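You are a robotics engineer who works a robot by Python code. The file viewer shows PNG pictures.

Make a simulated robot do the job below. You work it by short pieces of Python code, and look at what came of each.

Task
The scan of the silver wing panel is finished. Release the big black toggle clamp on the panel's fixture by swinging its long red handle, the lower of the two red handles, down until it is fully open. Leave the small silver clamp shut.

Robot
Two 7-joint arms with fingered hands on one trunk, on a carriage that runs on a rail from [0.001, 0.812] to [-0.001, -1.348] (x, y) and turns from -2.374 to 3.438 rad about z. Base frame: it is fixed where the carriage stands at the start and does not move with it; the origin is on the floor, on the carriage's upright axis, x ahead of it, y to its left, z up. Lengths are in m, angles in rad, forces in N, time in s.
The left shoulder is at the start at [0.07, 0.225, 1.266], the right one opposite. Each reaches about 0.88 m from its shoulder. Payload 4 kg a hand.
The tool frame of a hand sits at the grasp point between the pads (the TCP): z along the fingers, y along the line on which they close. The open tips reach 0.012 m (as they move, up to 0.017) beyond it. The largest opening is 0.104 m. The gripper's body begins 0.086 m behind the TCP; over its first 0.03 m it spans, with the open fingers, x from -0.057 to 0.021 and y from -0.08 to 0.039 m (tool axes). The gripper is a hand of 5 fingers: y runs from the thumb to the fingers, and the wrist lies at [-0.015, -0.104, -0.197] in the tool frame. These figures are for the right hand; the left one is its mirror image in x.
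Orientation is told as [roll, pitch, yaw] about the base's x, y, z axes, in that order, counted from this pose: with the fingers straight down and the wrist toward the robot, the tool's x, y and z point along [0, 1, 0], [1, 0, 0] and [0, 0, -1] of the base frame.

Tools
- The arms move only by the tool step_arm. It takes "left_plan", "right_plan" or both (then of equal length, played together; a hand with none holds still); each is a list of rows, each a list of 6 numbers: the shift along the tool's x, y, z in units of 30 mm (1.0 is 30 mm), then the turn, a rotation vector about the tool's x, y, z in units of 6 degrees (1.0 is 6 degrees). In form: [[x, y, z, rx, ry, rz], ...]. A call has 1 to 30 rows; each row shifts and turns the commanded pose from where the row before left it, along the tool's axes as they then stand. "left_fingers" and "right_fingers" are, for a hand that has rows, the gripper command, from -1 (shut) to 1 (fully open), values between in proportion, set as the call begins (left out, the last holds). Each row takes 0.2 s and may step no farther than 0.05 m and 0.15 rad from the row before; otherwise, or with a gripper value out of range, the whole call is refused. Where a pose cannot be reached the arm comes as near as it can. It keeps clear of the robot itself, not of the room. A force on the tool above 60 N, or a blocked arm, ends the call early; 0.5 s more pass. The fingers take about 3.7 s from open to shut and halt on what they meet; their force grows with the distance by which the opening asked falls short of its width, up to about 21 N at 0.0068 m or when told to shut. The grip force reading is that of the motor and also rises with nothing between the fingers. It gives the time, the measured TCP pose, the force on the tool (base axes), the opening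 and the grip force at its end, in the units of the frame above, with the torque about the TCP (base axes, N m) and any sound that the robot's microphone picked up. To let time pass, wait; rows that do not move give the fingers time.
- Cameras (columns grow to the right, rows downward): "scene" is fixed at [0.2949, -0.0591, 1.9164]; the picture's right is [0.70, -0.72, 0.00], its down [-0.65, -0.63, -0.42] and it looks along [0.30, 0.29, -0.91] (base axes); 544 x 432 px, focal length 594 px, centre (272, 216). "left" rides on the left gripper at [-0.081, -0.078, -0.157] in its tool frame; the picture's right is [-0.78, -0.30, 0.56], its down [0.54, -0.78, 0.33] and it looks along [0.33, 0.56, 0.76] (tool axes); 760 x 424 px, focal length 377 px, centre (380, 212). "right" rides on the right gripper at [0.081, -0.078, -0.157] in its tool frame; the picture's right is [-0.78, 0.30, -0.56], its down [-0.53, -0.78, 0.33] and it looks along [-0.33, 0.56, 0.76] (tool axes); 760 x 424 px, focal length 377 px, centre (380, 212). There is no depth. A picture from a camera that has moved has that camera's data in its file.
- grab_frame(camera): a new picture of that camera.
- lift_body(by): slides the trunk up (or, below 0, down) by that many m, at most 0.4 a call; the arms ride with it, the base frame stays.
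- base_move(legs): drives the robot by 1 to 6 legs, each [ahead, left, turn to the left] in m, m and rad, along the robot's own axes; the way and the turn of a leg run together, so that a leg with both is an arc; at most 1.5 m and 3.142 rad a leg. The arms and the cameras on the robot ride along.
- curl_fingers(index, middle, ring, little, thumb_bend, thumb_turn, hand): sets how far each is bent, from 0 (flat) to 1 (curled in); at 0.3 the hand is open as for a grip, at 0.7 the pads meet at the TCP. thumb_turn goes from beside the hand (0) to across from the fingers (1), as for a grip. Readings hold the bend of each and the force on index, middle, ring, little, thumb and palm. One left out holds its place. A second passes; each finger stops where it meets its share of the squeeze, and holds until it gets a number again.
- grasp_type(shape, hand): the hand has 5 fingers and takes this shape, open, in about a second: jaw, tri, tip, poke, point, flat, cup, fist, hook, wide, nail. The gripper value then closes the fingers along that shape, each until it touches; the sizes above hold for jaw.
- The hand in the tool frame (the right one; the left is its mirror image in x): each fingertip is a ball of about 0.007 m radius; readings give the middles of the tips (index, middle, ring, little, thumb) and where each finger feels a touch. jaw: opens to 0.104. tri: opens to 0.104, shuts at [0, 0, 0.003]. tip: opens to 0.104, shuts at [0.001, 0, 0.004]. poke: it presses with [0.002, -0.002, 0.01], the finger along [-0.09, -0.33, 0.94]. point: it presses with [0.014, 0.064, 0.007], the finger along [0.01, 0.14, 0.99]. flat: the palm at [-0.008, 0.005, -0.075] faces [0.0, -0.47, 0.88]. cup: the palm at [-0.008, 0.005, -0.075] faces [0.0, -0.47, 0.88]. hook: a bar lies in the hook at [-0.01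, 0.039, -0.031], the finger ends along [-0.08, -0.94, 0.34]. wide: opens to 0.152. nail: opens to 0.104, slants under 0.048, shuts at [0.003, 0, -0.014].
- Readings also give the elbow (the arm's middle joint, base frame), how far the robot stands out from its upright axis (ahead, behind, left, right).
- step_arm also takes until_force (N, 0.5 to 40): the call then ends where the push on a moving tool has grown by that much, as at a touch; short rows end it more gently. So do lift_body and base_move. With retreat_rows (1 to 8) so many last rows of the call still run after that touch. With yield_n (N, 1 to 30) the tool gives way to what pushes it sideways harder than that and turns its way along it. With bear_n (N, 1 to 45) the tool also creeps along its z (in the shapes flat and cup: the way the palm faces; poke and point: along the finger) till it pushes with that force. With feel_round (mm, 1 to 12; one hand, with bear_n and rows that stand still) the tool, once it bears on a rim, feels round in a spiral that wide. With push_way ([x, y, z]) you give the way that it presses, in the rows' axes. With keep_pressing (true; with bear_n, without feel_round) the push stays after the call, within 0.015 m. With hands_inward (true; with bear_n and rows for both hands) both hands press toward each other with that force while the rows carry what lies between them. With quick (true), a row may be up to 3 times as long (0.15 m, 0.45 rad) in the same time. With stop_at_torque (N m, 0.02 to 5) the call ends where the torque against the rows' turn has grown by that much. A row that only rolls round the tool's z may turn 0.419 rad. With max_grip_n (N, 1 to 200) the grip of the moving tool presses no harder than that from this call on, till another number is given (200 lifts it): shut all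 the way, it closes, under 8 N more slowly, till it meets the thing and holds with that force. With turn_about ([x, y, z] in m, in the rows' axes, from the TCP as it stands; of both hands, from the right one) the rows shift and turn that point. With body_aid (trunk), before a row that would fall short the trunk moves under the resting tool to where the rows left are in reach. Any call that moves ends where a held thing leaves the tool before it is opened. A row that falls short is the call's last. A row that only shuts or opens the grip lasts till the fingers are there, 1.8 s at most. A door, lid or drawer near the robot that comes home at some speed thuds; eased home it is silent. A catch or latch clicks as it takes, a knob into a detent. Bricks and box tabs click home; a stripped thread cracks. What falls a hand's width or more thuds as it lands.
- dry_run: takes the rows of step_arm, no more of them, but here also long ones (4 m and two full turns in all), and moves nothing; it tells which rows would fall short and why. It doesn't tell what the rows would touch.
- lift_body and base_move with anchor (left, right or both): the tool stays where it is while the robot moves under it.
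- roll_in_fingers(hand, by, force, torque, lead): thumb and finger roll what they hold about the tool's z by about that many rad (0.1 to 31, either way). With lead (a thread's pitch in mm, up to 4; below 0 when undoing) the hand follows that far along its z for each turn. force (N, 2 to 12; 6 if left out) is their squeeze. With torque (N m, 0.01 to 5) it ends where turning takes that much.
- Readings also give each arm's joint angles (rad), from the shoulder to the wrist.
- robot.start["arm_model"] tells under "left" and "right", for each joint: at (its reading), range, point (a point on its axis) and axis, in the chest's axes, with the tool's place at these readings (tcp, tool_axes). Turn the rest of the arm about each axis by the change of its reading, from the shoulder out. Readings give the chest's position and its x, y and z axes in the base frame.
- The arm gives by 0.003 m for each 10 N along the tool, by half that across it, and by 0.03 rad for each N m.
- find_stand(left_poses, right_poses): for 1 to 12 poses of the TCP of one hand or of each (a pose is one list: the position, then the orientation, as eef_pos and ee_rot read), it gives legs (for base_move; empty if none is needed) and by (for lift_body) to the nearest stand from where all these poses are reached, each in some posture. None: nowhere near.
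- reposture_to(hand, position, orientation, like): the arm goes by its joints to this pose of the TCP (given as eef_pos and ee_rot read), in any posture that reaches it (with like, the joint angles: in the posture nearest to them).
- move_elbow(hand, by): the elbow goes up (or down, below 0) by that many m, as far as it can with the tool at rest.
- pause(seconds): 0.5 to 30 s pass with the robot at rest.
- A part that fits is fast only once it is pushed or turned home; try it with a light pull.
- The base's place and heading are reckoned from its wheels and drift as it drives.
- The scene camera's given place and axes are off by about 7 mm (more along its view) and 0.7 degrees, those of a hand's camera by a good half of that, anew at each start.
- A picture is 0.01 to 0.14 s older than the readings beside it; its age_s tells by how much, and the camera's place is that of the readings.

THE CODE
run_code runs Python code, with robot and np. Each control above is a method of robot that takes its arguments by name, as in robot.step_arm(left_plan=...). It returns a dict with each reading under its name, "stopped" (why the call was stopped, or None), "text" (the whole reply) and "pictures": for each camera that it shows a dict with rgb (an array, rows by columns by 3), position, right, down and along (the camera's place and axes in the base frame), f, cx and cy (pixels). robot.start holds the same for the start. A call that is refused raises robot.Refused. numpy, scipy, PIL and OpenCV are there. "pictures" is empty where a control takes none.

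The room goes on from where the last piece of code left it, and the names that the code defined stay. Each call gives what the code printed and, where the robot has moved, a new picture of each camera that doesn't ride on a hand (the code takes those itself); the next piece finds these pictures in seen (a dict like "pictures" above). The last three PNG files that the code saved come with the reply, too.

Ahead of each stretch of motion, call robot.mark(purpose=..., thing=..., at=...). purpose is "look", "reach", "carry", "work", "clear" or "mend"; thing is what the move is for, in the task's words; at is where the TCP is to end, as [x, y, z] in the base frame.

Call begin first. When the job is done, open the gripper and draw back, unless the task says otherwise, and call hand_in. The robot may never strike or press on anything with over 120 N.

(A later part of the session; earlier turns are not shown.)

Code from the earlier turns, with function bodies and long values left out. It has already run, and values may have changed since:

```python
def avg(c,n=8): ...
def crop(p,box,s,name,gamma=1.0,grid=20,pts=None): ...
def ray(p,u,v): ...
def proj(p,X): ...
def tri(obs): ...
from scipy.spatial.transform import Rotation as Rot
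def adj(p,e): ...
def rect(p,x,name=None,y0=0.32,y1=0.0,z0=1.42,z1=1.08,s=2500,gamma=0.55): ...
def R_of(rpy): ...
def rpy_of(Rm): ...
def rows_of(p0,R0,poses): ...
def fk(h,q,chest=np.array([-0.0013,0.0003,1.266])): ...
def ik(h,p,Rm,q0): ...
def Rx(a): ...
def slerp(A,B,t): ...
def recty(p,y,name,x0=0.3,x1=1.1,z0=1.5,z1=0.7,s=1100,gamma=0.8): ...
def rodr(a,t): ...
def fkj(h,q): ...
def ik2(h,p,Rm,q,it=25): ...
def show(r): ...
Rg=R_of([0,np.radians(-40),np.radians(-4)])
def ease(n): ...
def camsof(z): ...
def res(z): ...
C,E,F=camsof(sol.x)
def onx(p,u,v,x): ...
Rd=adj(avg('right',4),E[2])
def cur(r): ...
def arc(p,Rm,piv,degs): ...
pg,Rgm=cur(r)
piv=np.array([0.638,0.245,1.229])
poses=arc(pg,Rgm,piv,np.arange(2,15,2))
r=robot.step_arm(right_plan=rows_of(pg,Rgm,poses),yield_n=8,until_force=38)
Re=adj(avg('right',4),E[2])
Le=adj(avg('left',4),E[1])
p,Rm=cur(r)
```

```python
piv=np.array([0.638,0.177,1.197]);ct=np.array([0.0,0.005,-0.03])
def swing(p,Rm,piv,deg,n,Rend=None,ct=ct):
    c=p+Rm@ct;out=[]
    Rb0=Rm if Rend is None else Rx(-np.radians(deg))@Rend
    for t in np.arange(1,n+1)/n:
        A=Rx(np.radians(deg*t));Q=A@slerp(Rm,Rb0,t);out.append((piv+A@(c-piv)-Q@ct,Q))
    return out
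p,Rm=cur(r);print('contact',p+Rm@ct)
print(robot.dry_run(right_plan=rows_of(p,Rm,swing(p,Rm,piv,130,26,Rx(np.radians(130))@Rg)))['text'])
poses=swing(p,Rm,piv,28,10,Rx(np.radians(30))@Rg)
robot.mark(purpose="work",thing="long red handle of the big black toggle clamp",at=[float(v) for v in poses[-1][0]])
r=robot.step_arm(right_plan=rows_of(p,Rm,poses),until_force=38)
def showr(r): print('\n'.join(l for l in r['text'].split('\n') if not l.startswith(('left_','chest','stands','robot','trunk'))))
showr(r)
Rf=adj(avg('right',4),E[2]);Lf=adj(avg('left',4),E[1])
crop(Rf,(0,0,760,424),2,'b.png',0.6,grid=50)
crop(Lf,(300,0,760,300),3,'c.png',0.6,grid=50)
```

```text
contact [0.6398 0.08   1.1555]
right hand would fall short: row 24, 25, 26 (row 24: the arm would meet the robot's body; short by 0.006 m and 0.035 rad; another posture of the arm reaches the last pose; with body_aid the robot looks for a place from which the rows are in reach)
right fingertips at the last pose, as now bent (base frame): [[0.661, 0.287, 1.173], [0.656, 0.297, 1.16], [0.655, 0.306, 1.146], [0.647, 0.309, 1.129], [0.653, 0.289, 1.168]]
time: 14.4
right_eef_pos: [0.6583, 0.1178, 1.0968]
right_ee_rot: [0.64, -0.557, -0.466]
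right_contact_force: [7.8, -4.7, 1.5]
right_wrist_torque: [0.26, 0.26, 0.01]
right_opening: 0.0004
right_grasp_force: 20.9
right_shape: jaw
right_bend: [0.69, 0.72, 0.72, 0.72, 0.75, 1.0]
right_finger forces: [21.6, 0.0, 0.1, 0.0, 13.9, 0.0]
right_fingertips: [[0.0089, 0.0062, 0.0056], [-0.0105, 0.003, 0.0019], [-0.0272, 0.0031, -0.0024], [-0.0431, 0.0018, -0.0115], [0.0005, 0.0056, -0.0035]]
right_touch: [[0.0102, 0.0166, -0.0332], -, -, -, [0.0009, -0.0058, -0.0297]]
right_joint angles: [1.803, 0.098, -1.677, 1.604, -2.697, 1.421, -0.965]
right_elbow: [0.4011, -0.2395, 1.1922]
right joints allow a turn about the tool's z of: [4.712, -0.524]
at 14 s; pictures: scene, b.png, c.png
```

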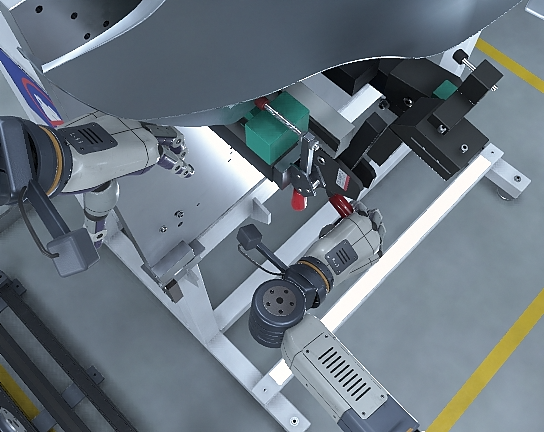

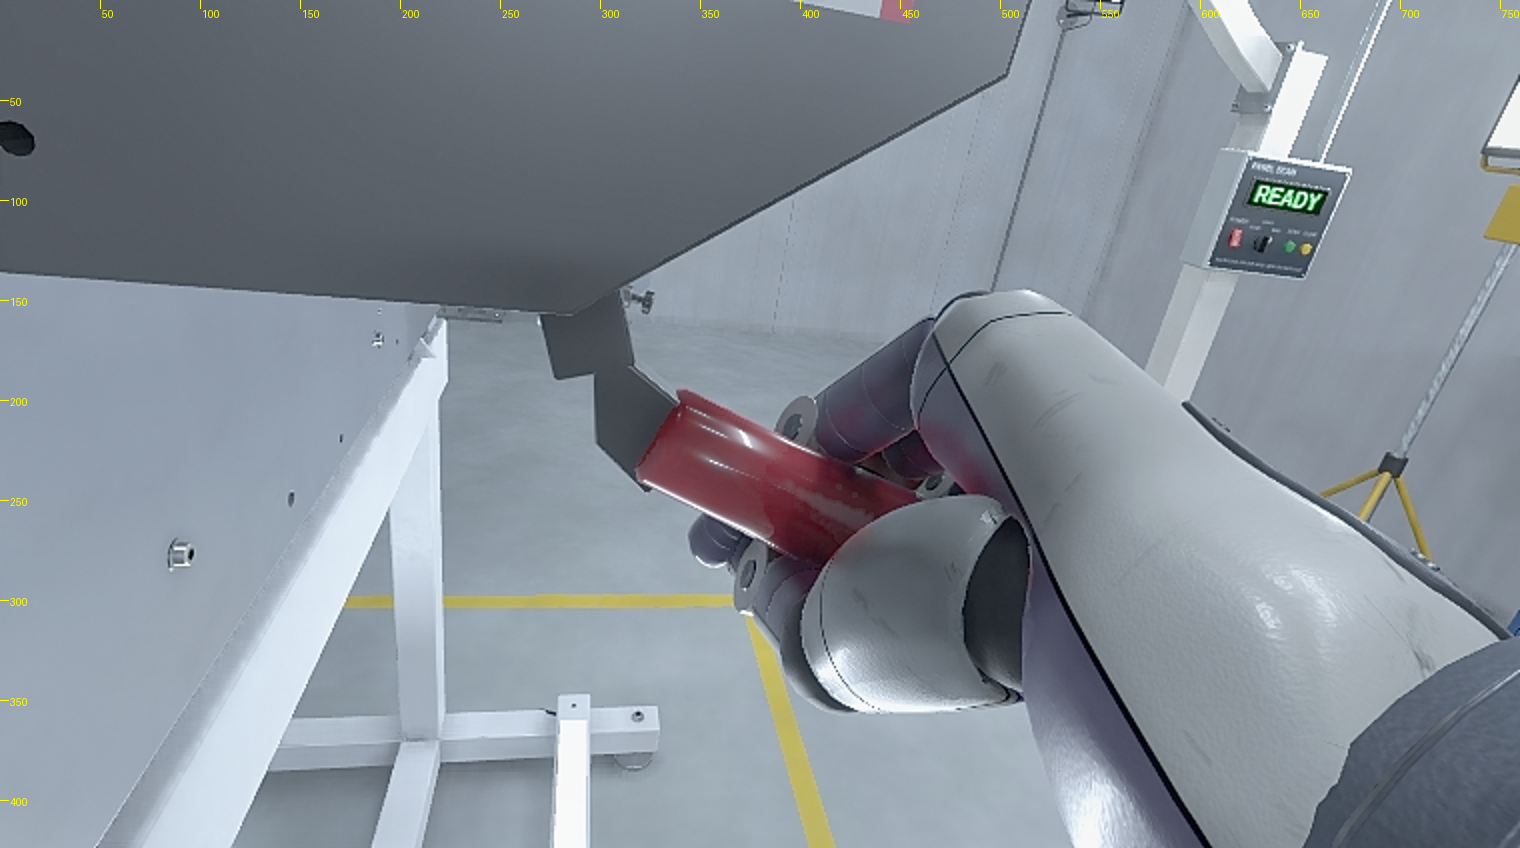

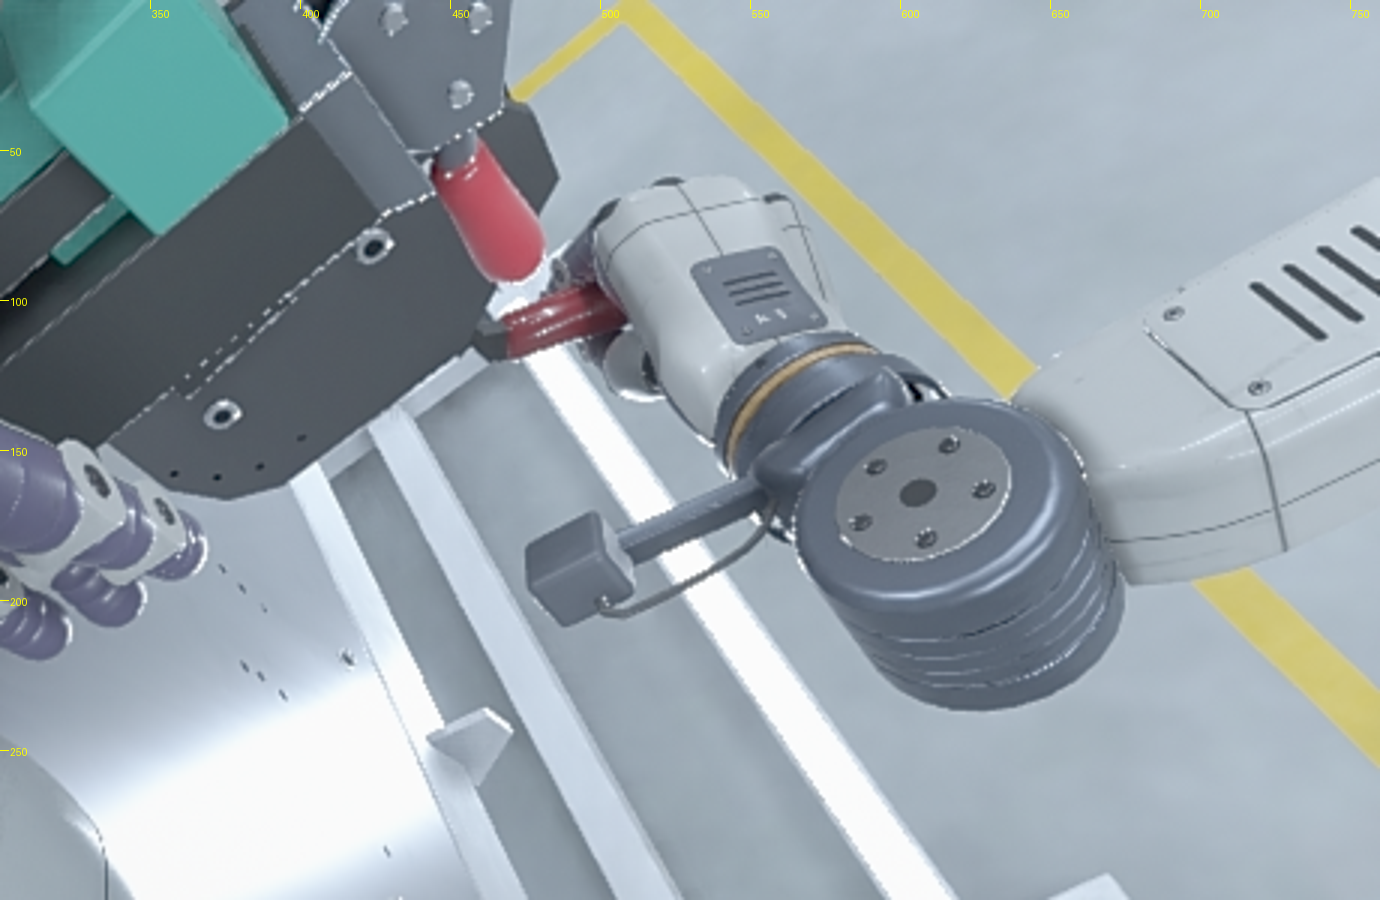

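```python
ref0=np.array([onx(Rd,414,173.3,0.6215),onx(Rd,193.5,171.5,0.6215)])[:,1:]
lev0=np.array([onx(Rd,*a,0.6345) for a in [(229,195),(248.5,225),(247.3,193.3),(273,249)]])[:,1:]
def fit(p,refs,levs):
    off=np.mean([onx(p,*a,0.6215)[1:]-ref0[i] for i,a in enumerate(refs) if a],0)
    B=np.array([onx(p,*a,0.6345) for a in levs])[:,1:]-off
    a=lev0-lev0.mean(0);b=B-B.mean(0)
    th=np.arctan2((a[:,0]*b[:,1]-a[:,1]*b[:,0]).sum(),(a*b).sum());M=np.array([[np.cos(th),-np.sin(th)],[np.sin(th),np.cos(th)]])
    c=np.linalg.solve(np.eye(2)-M,B.mean(0)-M@lev0.mean(0))
    return np.degrees(th),c,off,np.abs(a@M.T-b).max()
print(fit(Rf,[(504,38),(286,157.5)],[(277.5,190),(298,221),(297.5,187.3),(323.5,246)]))
p,Rm=cur(r);print(p+Rm@ct,np.degrees(Rot.from_matrix(Rm@Rg.T).as_rotvec()),poses[-1][0])
Sf=adj(avg('scene',4),E[0])
rect(C['S'],0.645,'a.png',y0=0.25,y1=-0.1,z0=1.55,z1=1.15,s=2000)
rect(Sf,0.645,'b.png',y0=0.25,y1=-0.1,z0=1.55,z1=1.15,s=2000)
```

```text
(np.float64(27.734684594283593), array([0.1761, 1.1925]), array([0.0001, 0.0002]), np.float64(0.0001853316668244977))
[0.6427 0.1056 1.1199] [30.5276 -0.332  -0.6089] [0.6553 0.1231 1.0916]
at 14 s; pictures: a.png, b.png
```

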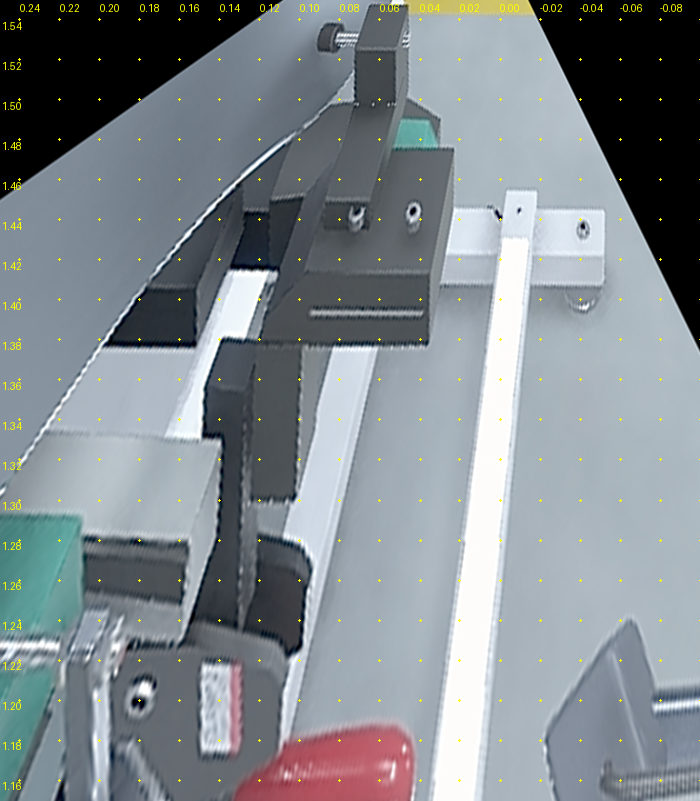

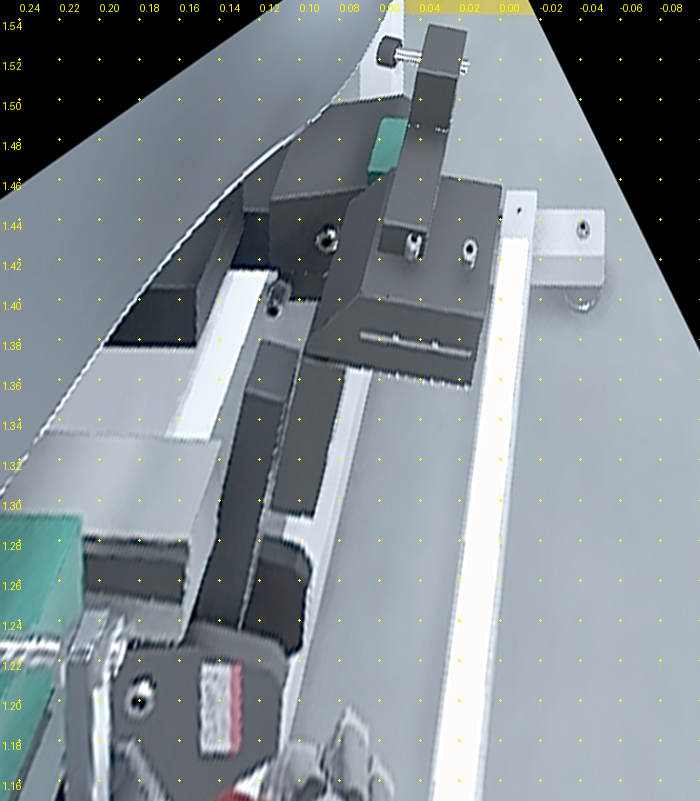

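```python
piv=np.array([0.638,0.176,1.1925]);cmd=poses[-1]
poses=swing(cmd[0],cmd[1],piv,72,24)
rows=rows_of(cmd[0],cmd[1],poses)
d=robot.dry_run(right_plan=rows)['text'];print(d)
if 'every row' in d:
    robot.mark(purpose="work",thing="long red handle of the big black toggle clamp",at=[float(v) for v in poses[-1][0]])
    r=robot.step_arm(right_plan=rows,until_force=14);showr(r)
    p,Rm=cur(r);print(p+Rm@ct,np.degrees(Rot.from_matrix(Rm@Rg.T).as_rotvec()),poses[-1][0])
    Rh=adj(avg('right',4),E[2]);Lh=adj(avg('left',4),E[1])
    crop(Rh,(0,0,760,424),2,'b.png',0.6,grid=50)
    crop(Lh,(300,0,760,300),3,'c.png',0.6,grid=50)
```

```text
every row is in reach
right fingertips at the last pose, as now bent (base frame): [[0.66, 0.253, 1.123], [0.655, 0.257, 1.104], [0.651, 0.257, 1.088], [0.643, 0.253, 1.071], [0.655, 0.249, 1.114]]
time: 19.4
right_eef_pos: [0.6628, 0.2077, 1.0899]
right_ee_rot: [1.411, -0.064, -0.698]
right_contact_force: [5.3, -2.2, 0.0]
right_wrist_torque: [0.11, 0.09, 0.26]
right_opening: 0.0001
right_grasp_force: 21.0
right_shape: jaw
right_bend: [0.66, 0.72, 0.72, 0.71, 0.77, 1.0]
right_finger forces: [8.5, 0.1, 0.1, 3.6, 0.8, 0.0]
right_fingertips: [[0.0059, 0.0085, 0.0052], [-0.0111, 0.0019, 0.0023], [-0.0272, 0.0031, -0.0024], [-0.0448, 0.0012, -0.0121], [-0.0006, 0.0059, -0.0024]]
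right_touch: [[0.0064, 0.0143, -0.0395], -, -, [-0.0445, 0.0123, -0.0395], [0.0013, -0.0065, -0.037]]
right_joint angles: [1.794, -0.077, -1.873, 1.456, -2.876, 1.234, 0.119]
right_elbow: [0.4023, -0.1807, 1.1858]
right joints allow a turn about the tool's z of: [5.76, -0.349]
stopped in row 18 (right hand): the force on the tool changed by as much as was asked; the commanded pose now lies on the row's line, as far along as the tool got
[0.6474 0.182  1.095 ] [80.6313 -0.6684  0.7321] [0.6553 0.2556 1.111 ]
at 19 s; pictures: scene, b.png, c.png
```

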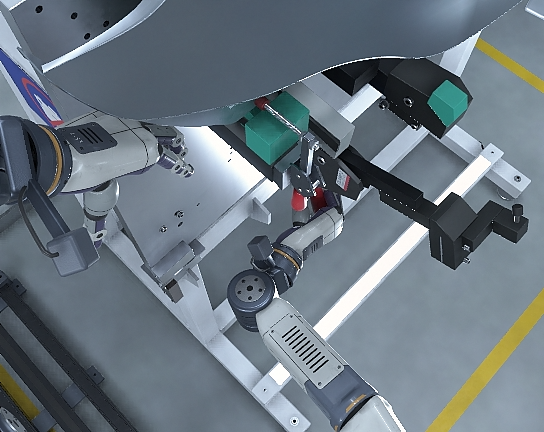

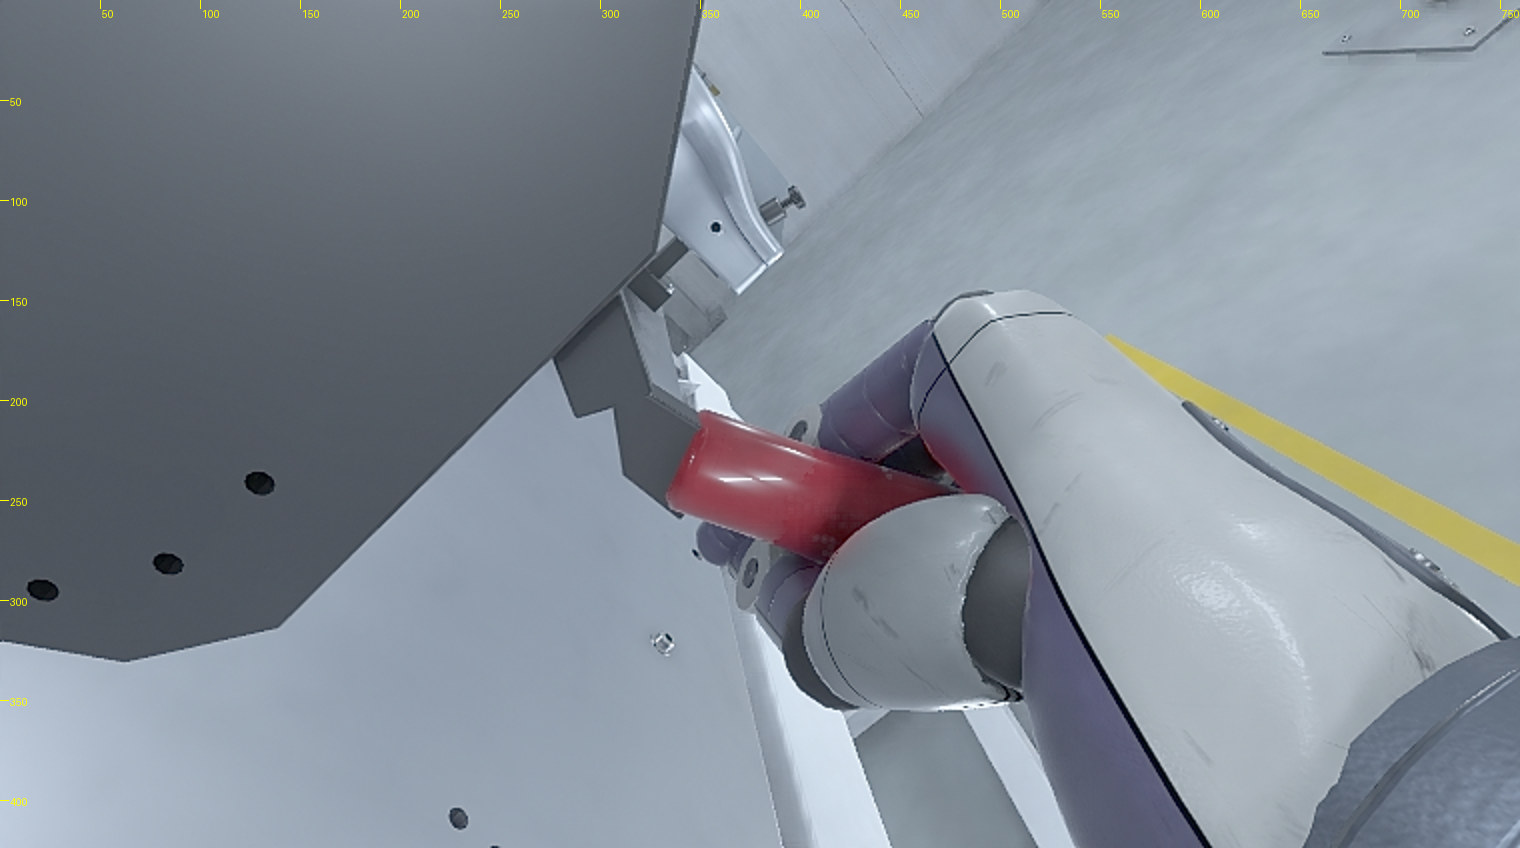

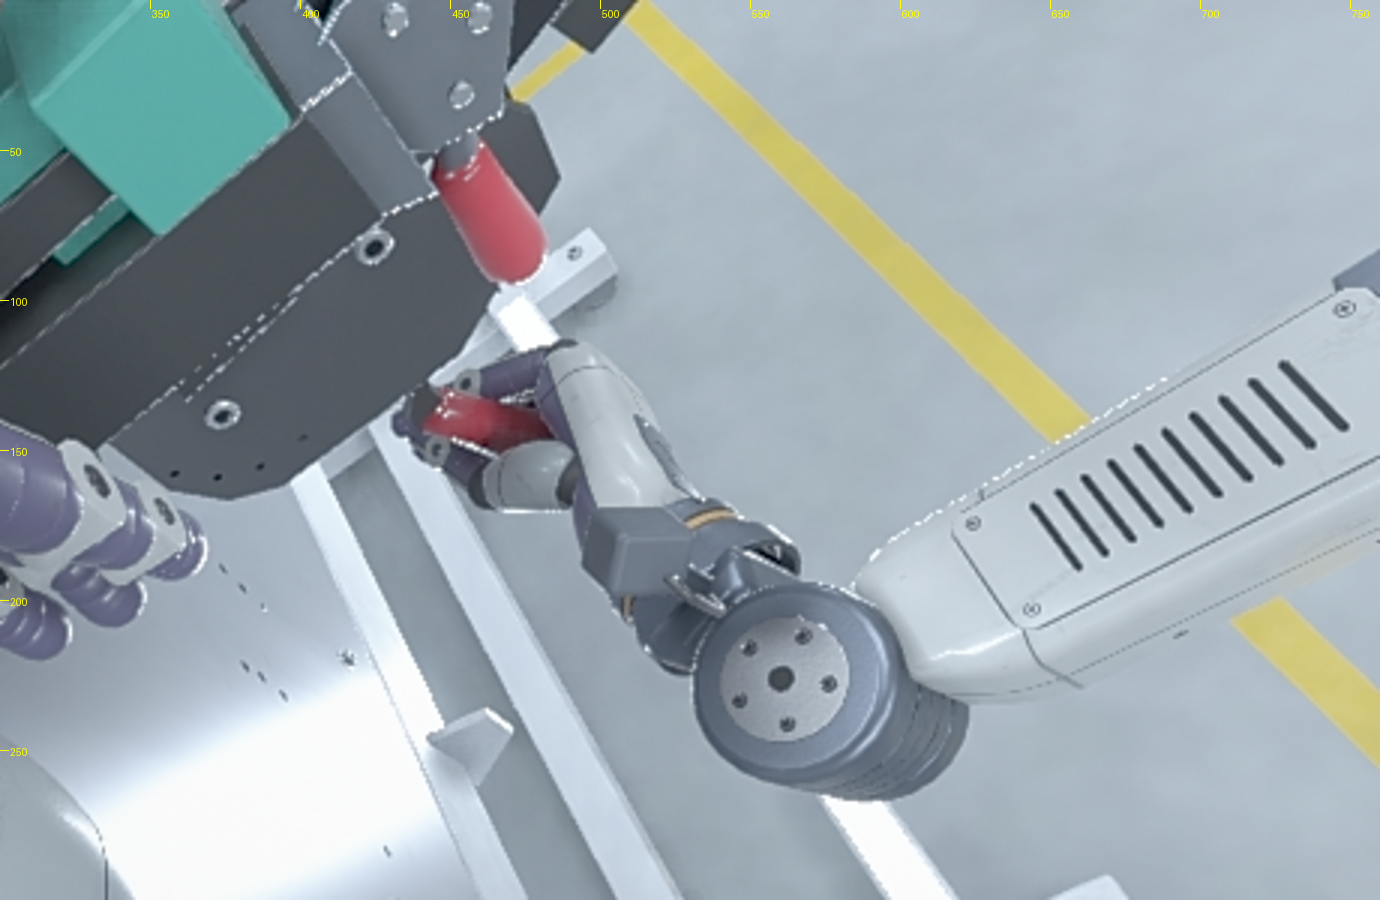

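```python
print(fit(Rh,[None,(328.5,127)],[(288.5,209),(311.5,237),(307,203.5),(340,259.5)]))
Sh=adj(avg('scene',6),E[0])
rect(Sh,0.645,'a.png',y0=0.25,y1=-0.15,z0=1.5,z1=1.05,s=2000)
rect(Rh,0.6345,'b.png',y0=0.3,y1=0.1,z0=1.23,z1=1.05,s=5000)
crop(Sh,(280,140,544,290),5,'c.png',0.55)
```

```text
(np.float64(71.27386998732169), array([0.177 , 1.1923]), array([-0.0011,  0.0016]), np.float64(0.0002639914044381044))
at 19 s; pictures: a.png, b.png, c.png
```

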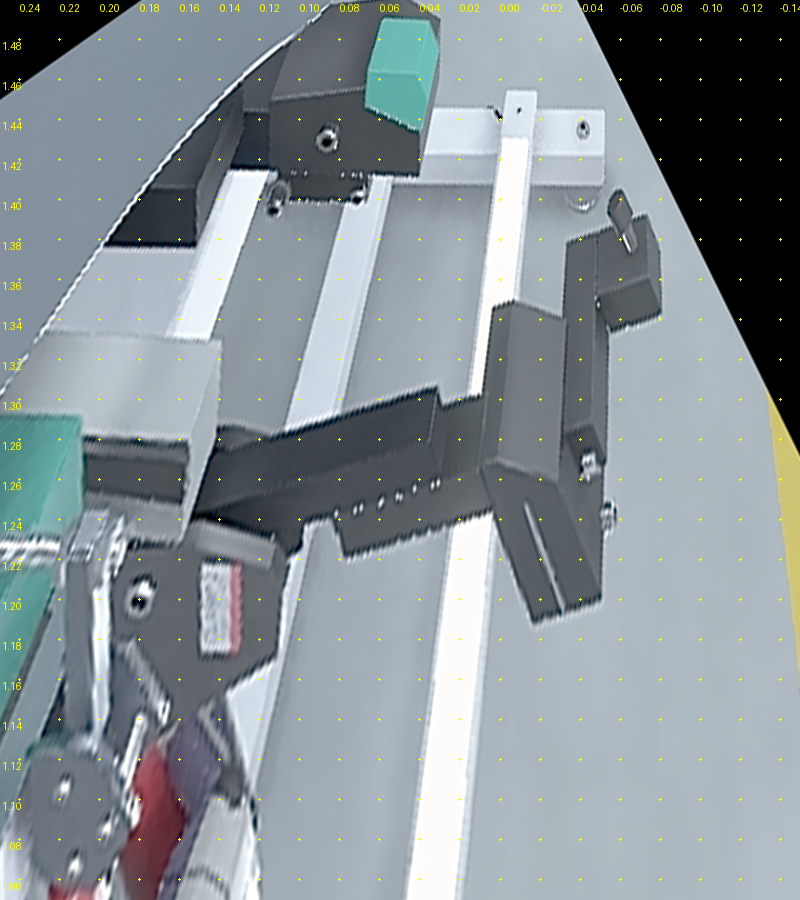

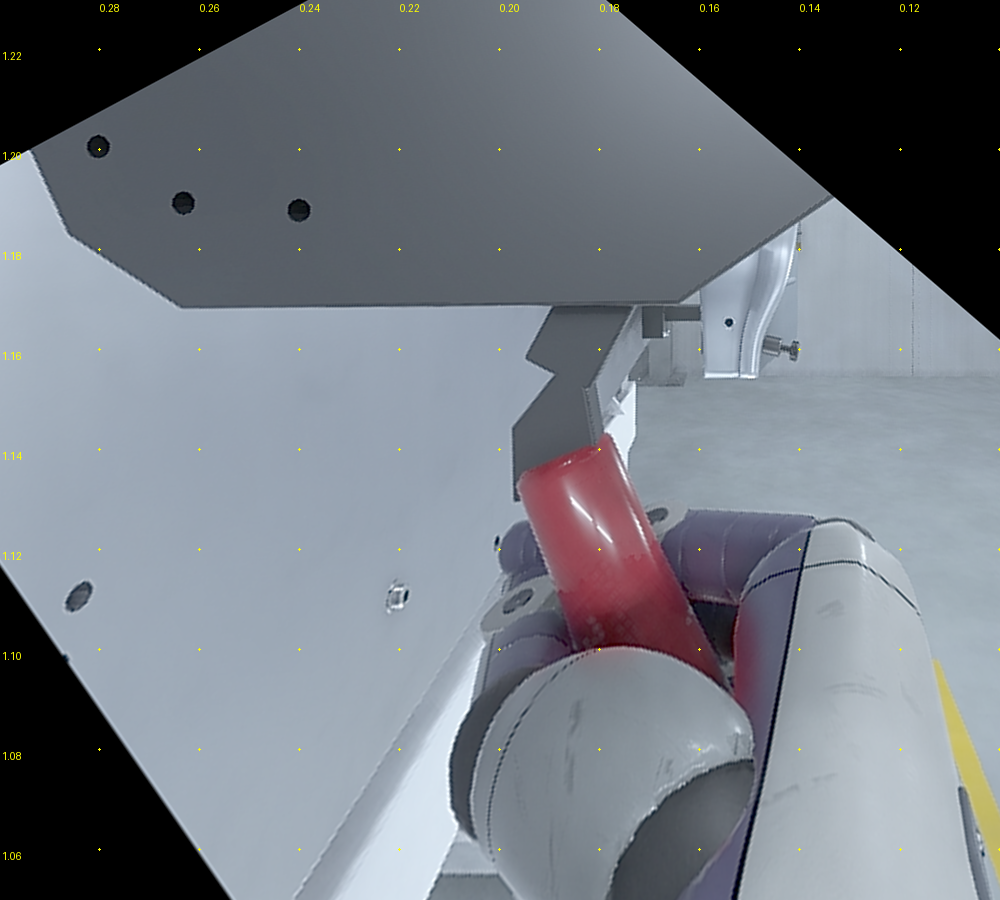

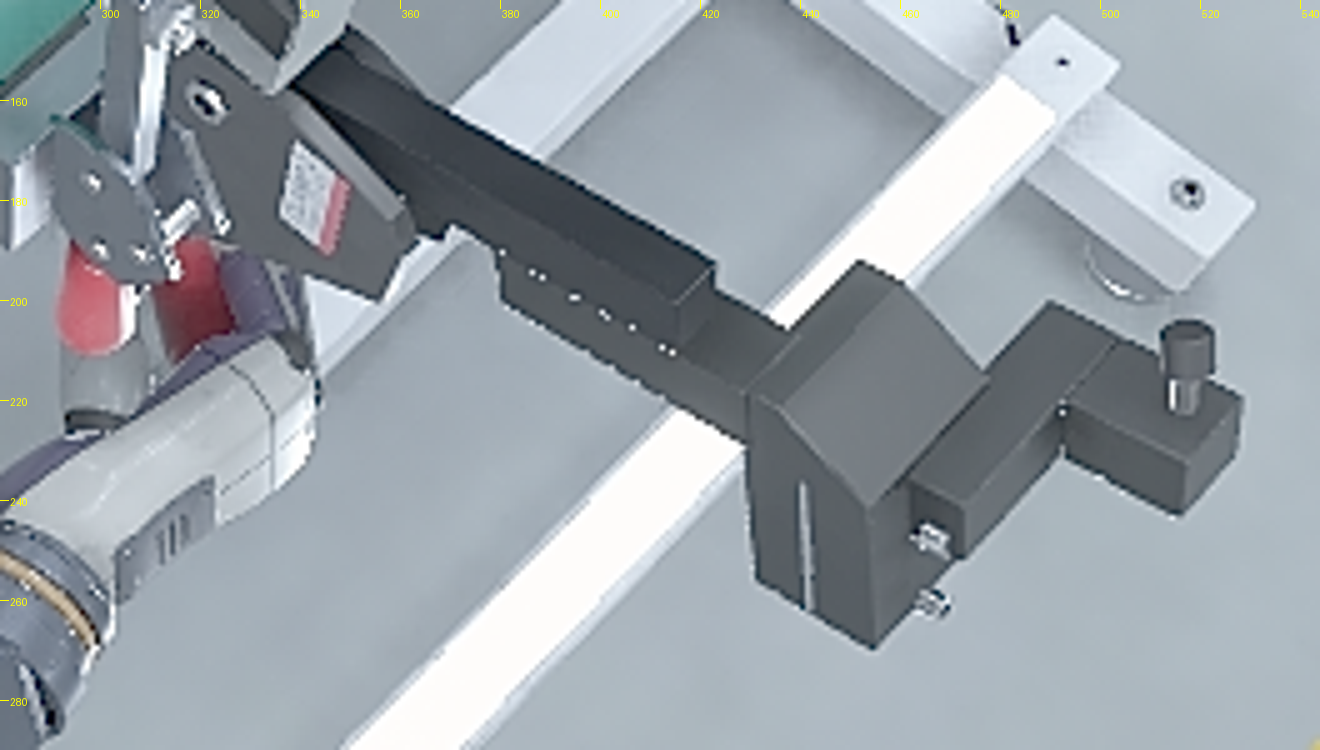

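```python
p,Rm=cur(r);ct2=np.array([0,0.0,-0.038])
poses=swing(p,Rm,piv,14,8,Rx(np.radians(6))@Rm,ct=ct2)
rows=rows_of(p,Rm,poses)
d=robot.dry_run(right_plan=rows)['text'];print(d)
if 'every row' in d:
    robot.mark(purpose="work",thing="long red handle of the big black toggle clamp",at=[float(v) for v in poses[-1][0]])
    r=robot.step_arm(right_plan=rows,until_force=22);showr(r)
    p,Rm=cur(r);print(p+Rm@ct,np.degrees(Rot.from_matrix(Rm@Rg.T).as_rotvec()),poses[-1][0])
    Ri=adj(avg('right',4),E[2]);Si=adj(avg('scene',6),E[0])
    crop(Ri,(0,0,760,424),2,'b.png',0.6,grid=50)
    crop(Si,(280,140,544,290),5,'c.png',0.55)
```

```text
every row is in reach
right fingertips at the last pose, as now bent (base frame): [[0.669, 0.232, 1.104], [0.661, 0.233, 1.087], [0.658, 0.228, 1.072], [0.65, 0.22, 1.054], [0.662, 0.227, 1.098]]
time: 21.7
right_eef_pos: [0.6678, 0.2161, 1.0953]
right_ee_rot: [1.48, -0.004, -0.689]
right_contact_force: [4.3, -6.9, -3.2]
right_wrist_torque: [0.12, 0.02, 0.29]
right_opening: 0.0001
right_grasp_force: 3.1
right_shape: jaw
right_bend: [0.66, 0.72, 0.7, 0.71, 0.76, 1.0]
right_finger forces: [5.7, 0.1, 1.2, 5.6, 0.1, 0.1]
right_fingertips: [[0.0084, 0.0057, 0.0046], [-0.0108, 0.0011, 0.002], [-0.0269, 0.006, 0.0001], [-0.0457, 0.0024, -0.0116], [0.0008, 0.0006, -0.0025]]
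right_touch: [[0.0084, 0.0134, -0.048], -, [-0.0313, 0.0221, -0.0592], [-0.0452, 0.0156, -0.0532], -]
right_joint angles: [1.803, -0.099, -1.901, 1.414, -2.892, 1.192, 0.237]
right_elbow: [0.4021, -0.1711, 1.1909]
right joints allow a turn about the tool's z of: [4.363, -0.349]
stopped in row 8 (right hand): the force on the tool changed by as much as was asked; the commanded pose now lies on the row's line, as far along as the tool got
[0.6527 0.1899 1.098 ] [85.8713 -0.1492  1.1708] [0.6628 0.2314 1.0966]
at 22 s; pictures: scene, b.png, c.png
```

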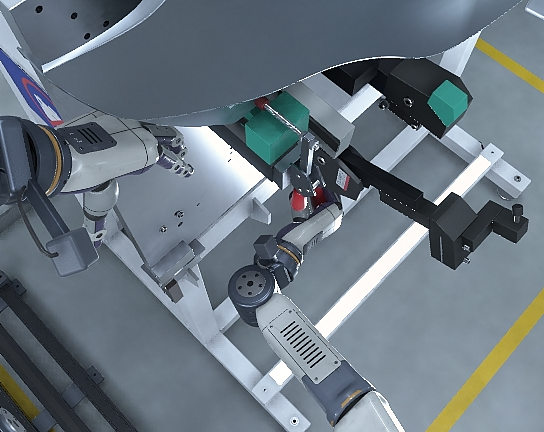

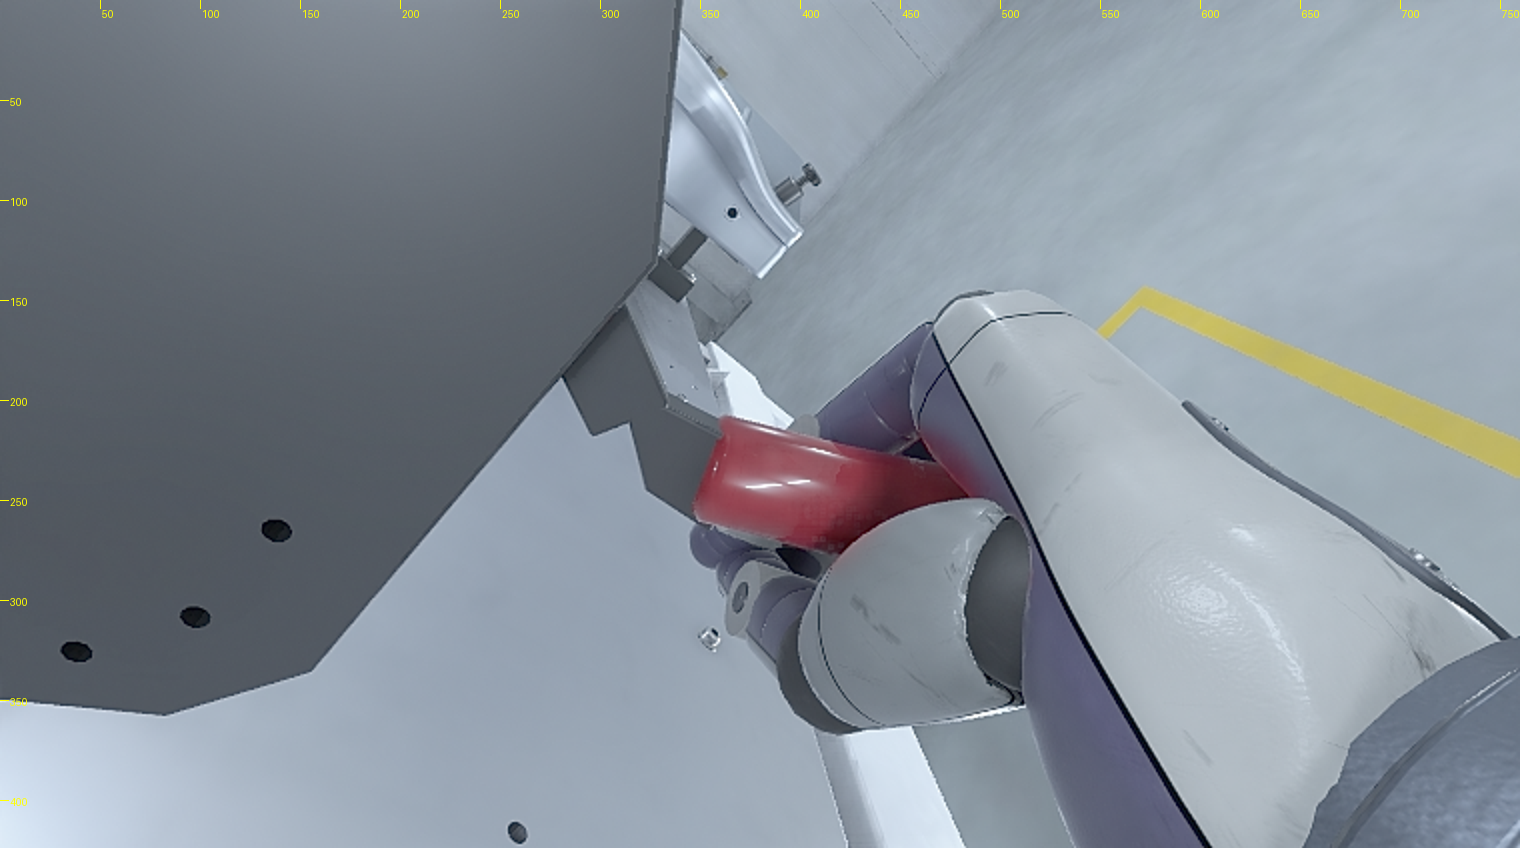

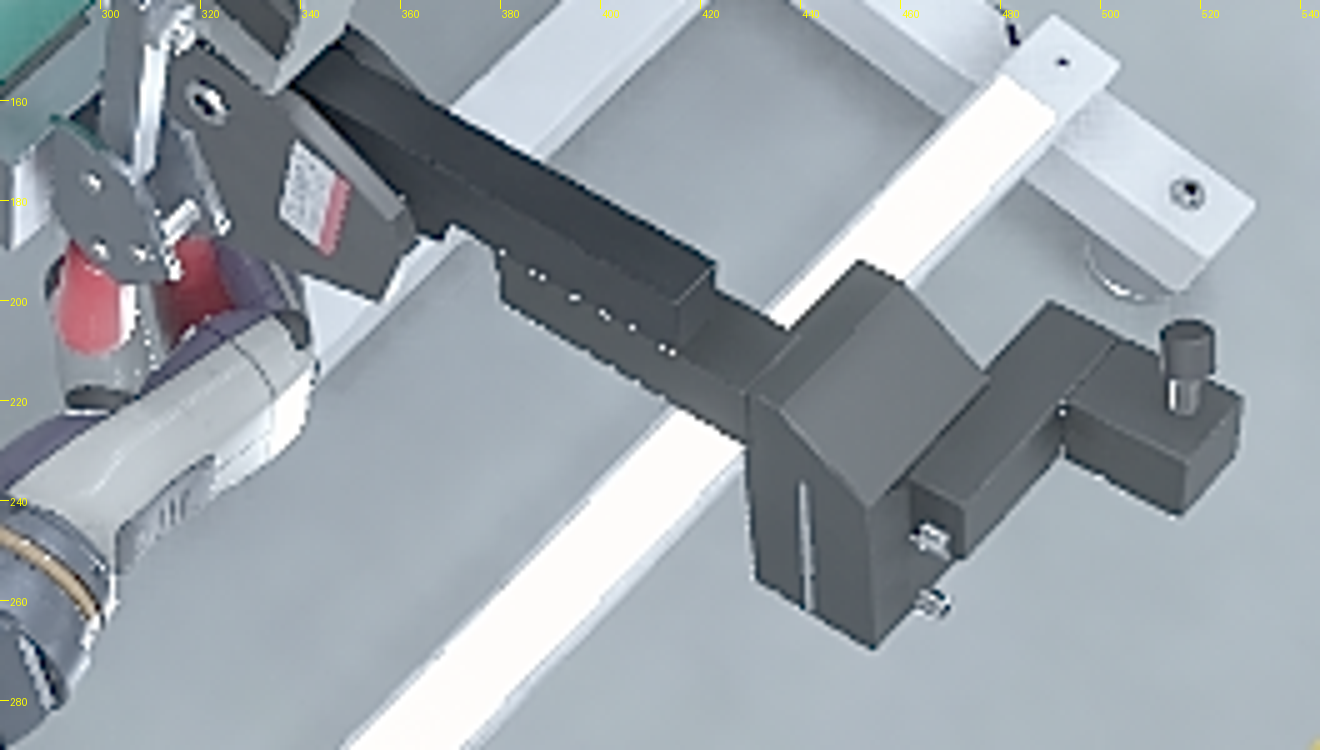

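```python
p,Rm=cur(r);back=-Rm[:,2].copy();back[2]=0;back/=np.linalg.norm(back)
s=np.cumsum([0.002]*9+[0.004,0.007,0.011,0.015,0.019,0.022])
pts=[p+back*v for v in s];a=pts[-1];mid=a+back*0.07;end=np.array([0.53,0.0,1.085])
pts+=[(1-t)**2*a+2*t*(1-t)*mid+t*t*end for t in [0.17,0.34,0.5,0.65,0.78,0.89,0.96,1.0]]
poses=[(q,Rm) for q in pts];rows=rows_of(p,Rm,poses)
d=robot.dry_run(right_plan=rows)['text'];print(d)
if 'every row' in d:
    robot.mark(purpose="clear",thing="long red handle of the big black toggle clamp",at=[float(v) for v in end])
    r=robot.step_arm(right_plan=rows,right_fingers=0.7);showr(r);print(r['left_contact_force'],r['left_eef_pos'])
    Rj=adj(avg('right',4),E[2]);Sj=adj(avg('scene',6),E[0]);Lj=adj(avg('left',4),E[1])
    crop(Lj,(200,0,660,300),3,'a.png',0.6,grid=50)
    crop(Rj,(0,0,760,424),2,'b.png',0.6,grid=50)
    crop(Sj,(280,140,544,290),5,'c.png',0.55)
```

```text
every row is in reach
right fingertips at the last pose, as now bent (base frame): [[0.533, 0.005, 1.095], [0.526, 0.004, 1.077], [0.528, -0.002, 1.061], [0.516, -0.01, 1.043], [0.525, 0.002, 1.088]]
time: 26.8
right_eef_pos: [0.5246, 0.0048, 1.0877]
right_ee_rot: [1.475, -0.005, -0.697]
right_contact_force: [0.7, 0.0, 0.0]
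right_wrist_torque: [-0.04, 0.01, 0.0]
right_opening: 0.0908
right_grasp_force: 0.1
right_shape: jaw
right_bend: [0.36, 0.36, 0.36, 0.37, 0.35, 0.98]
right_finger forces: [0.0, 0.0, 0.0, 0.1, 0.0, 0.0]
right_fingertips: [[0.0063, 0.051, 0.0042], [-0.0108, 0.0529, 0.0045], [-0.0267, 0.053, 0.0003], [-0.0427, 0.0511, -0.0157], [0.0006, -0.0515, 0.0034]]
right_joint angles: [2.482, 0.033, -2.532, 2.363, -2.866, 1.384, 1.08]
right_elbow: [0.292, -0.2236, 1.3754]
right joints allow a turn about the tool's z of: [5.236, 0.0]
[0.0, -0.6, -0.3] [0.3928, 0.2214, 1.3723]
at 27 s; pictures: scene, a.png, b.png, c.png
```

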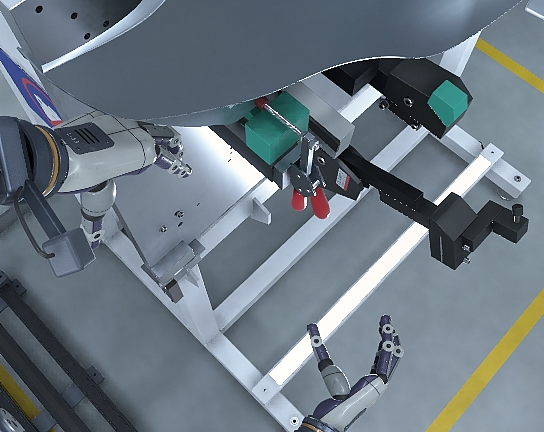

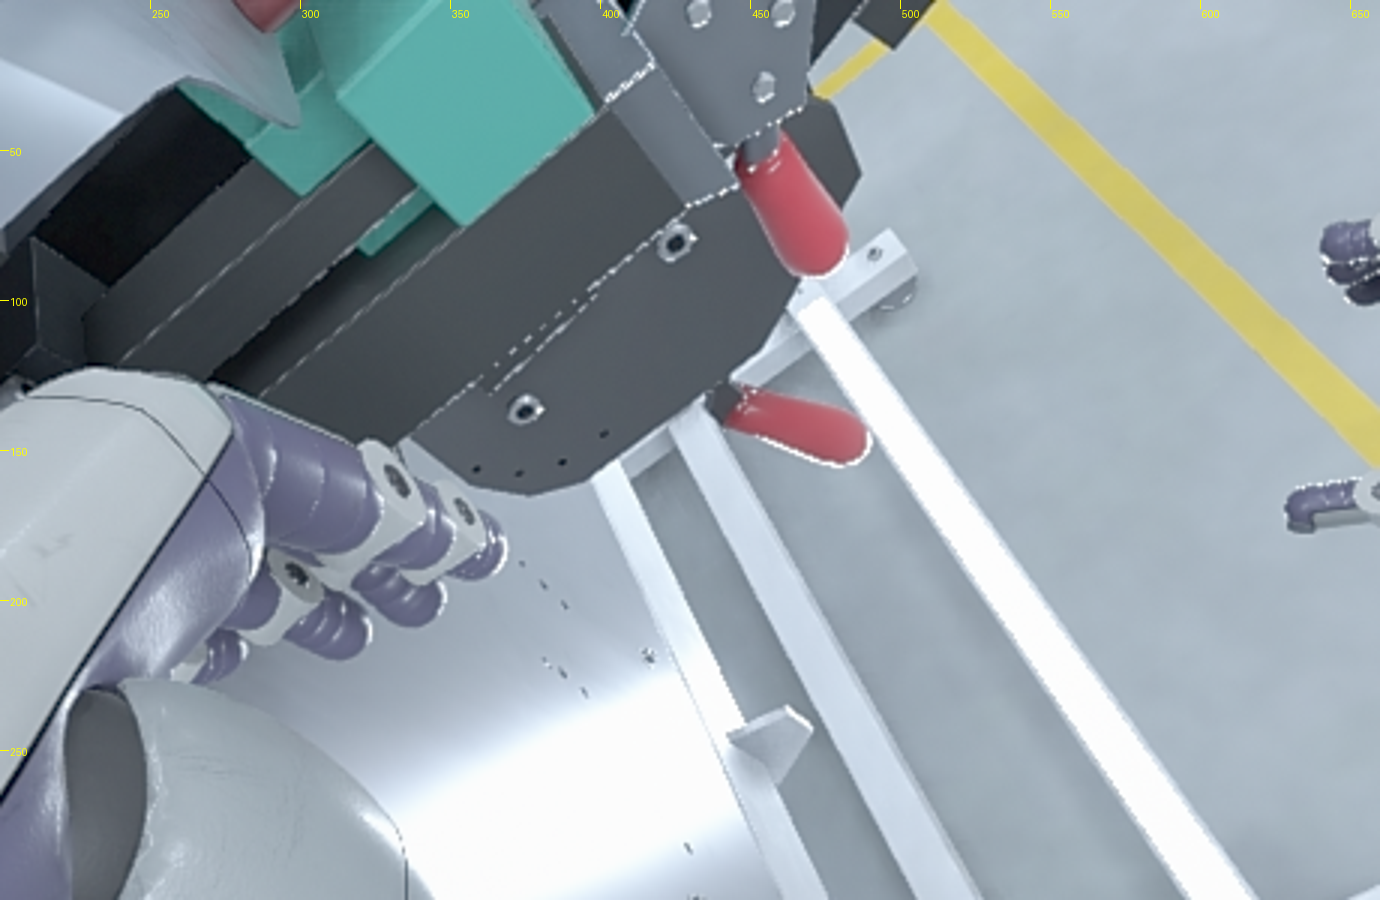

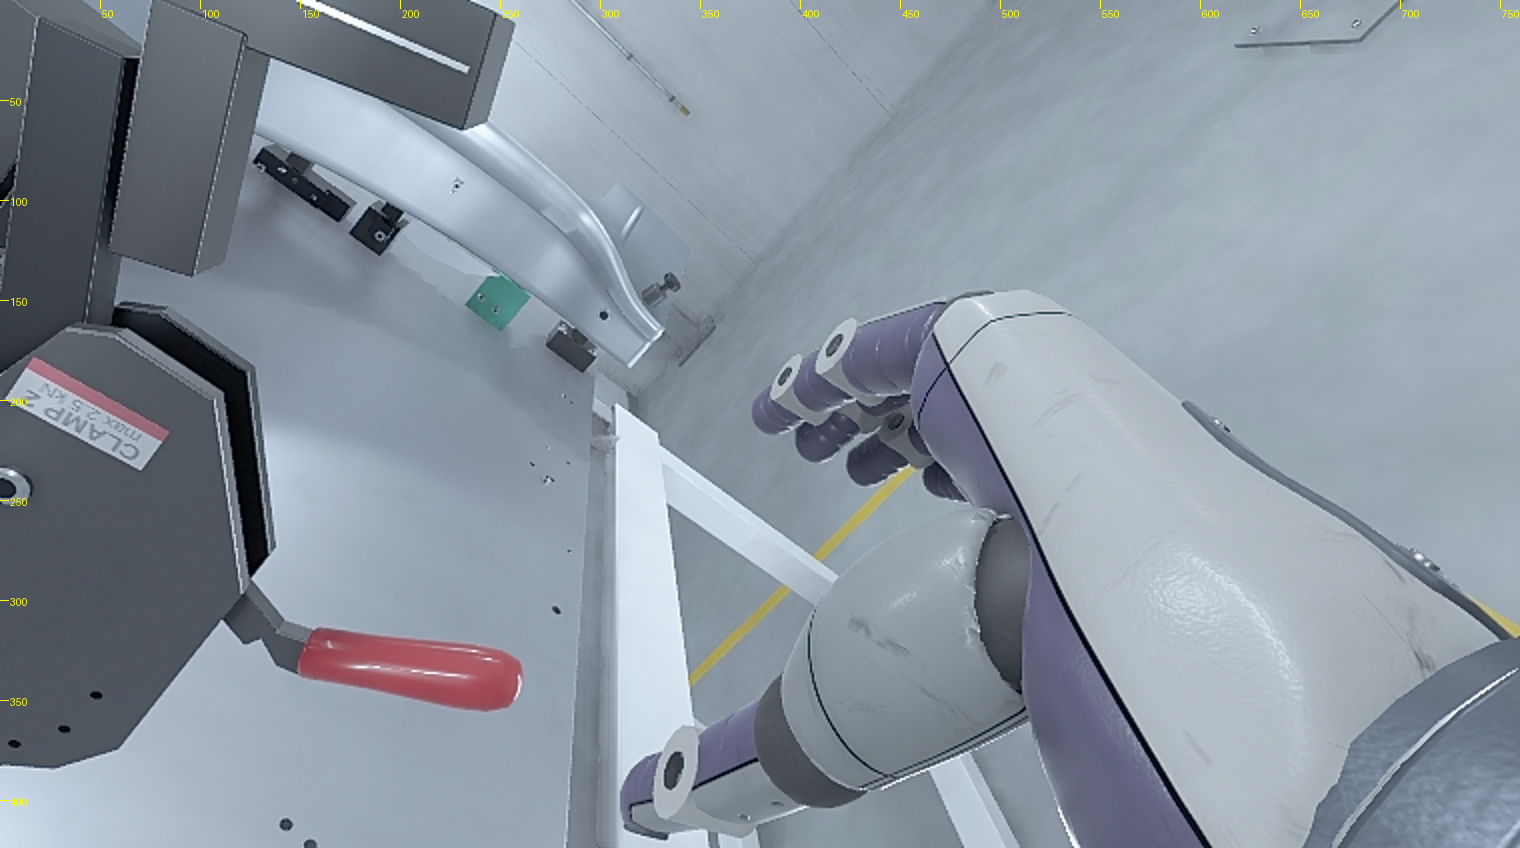

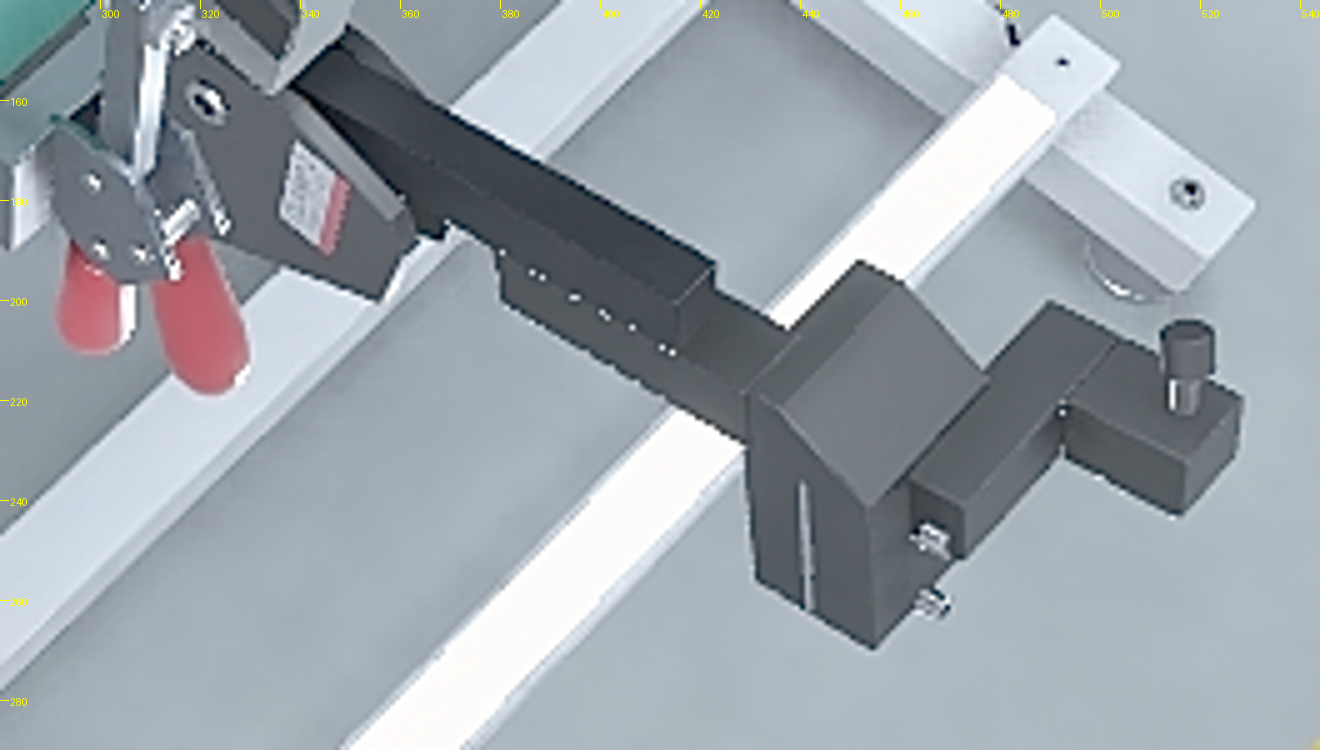

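Request:
hand_in()

```text
Handed in.
```

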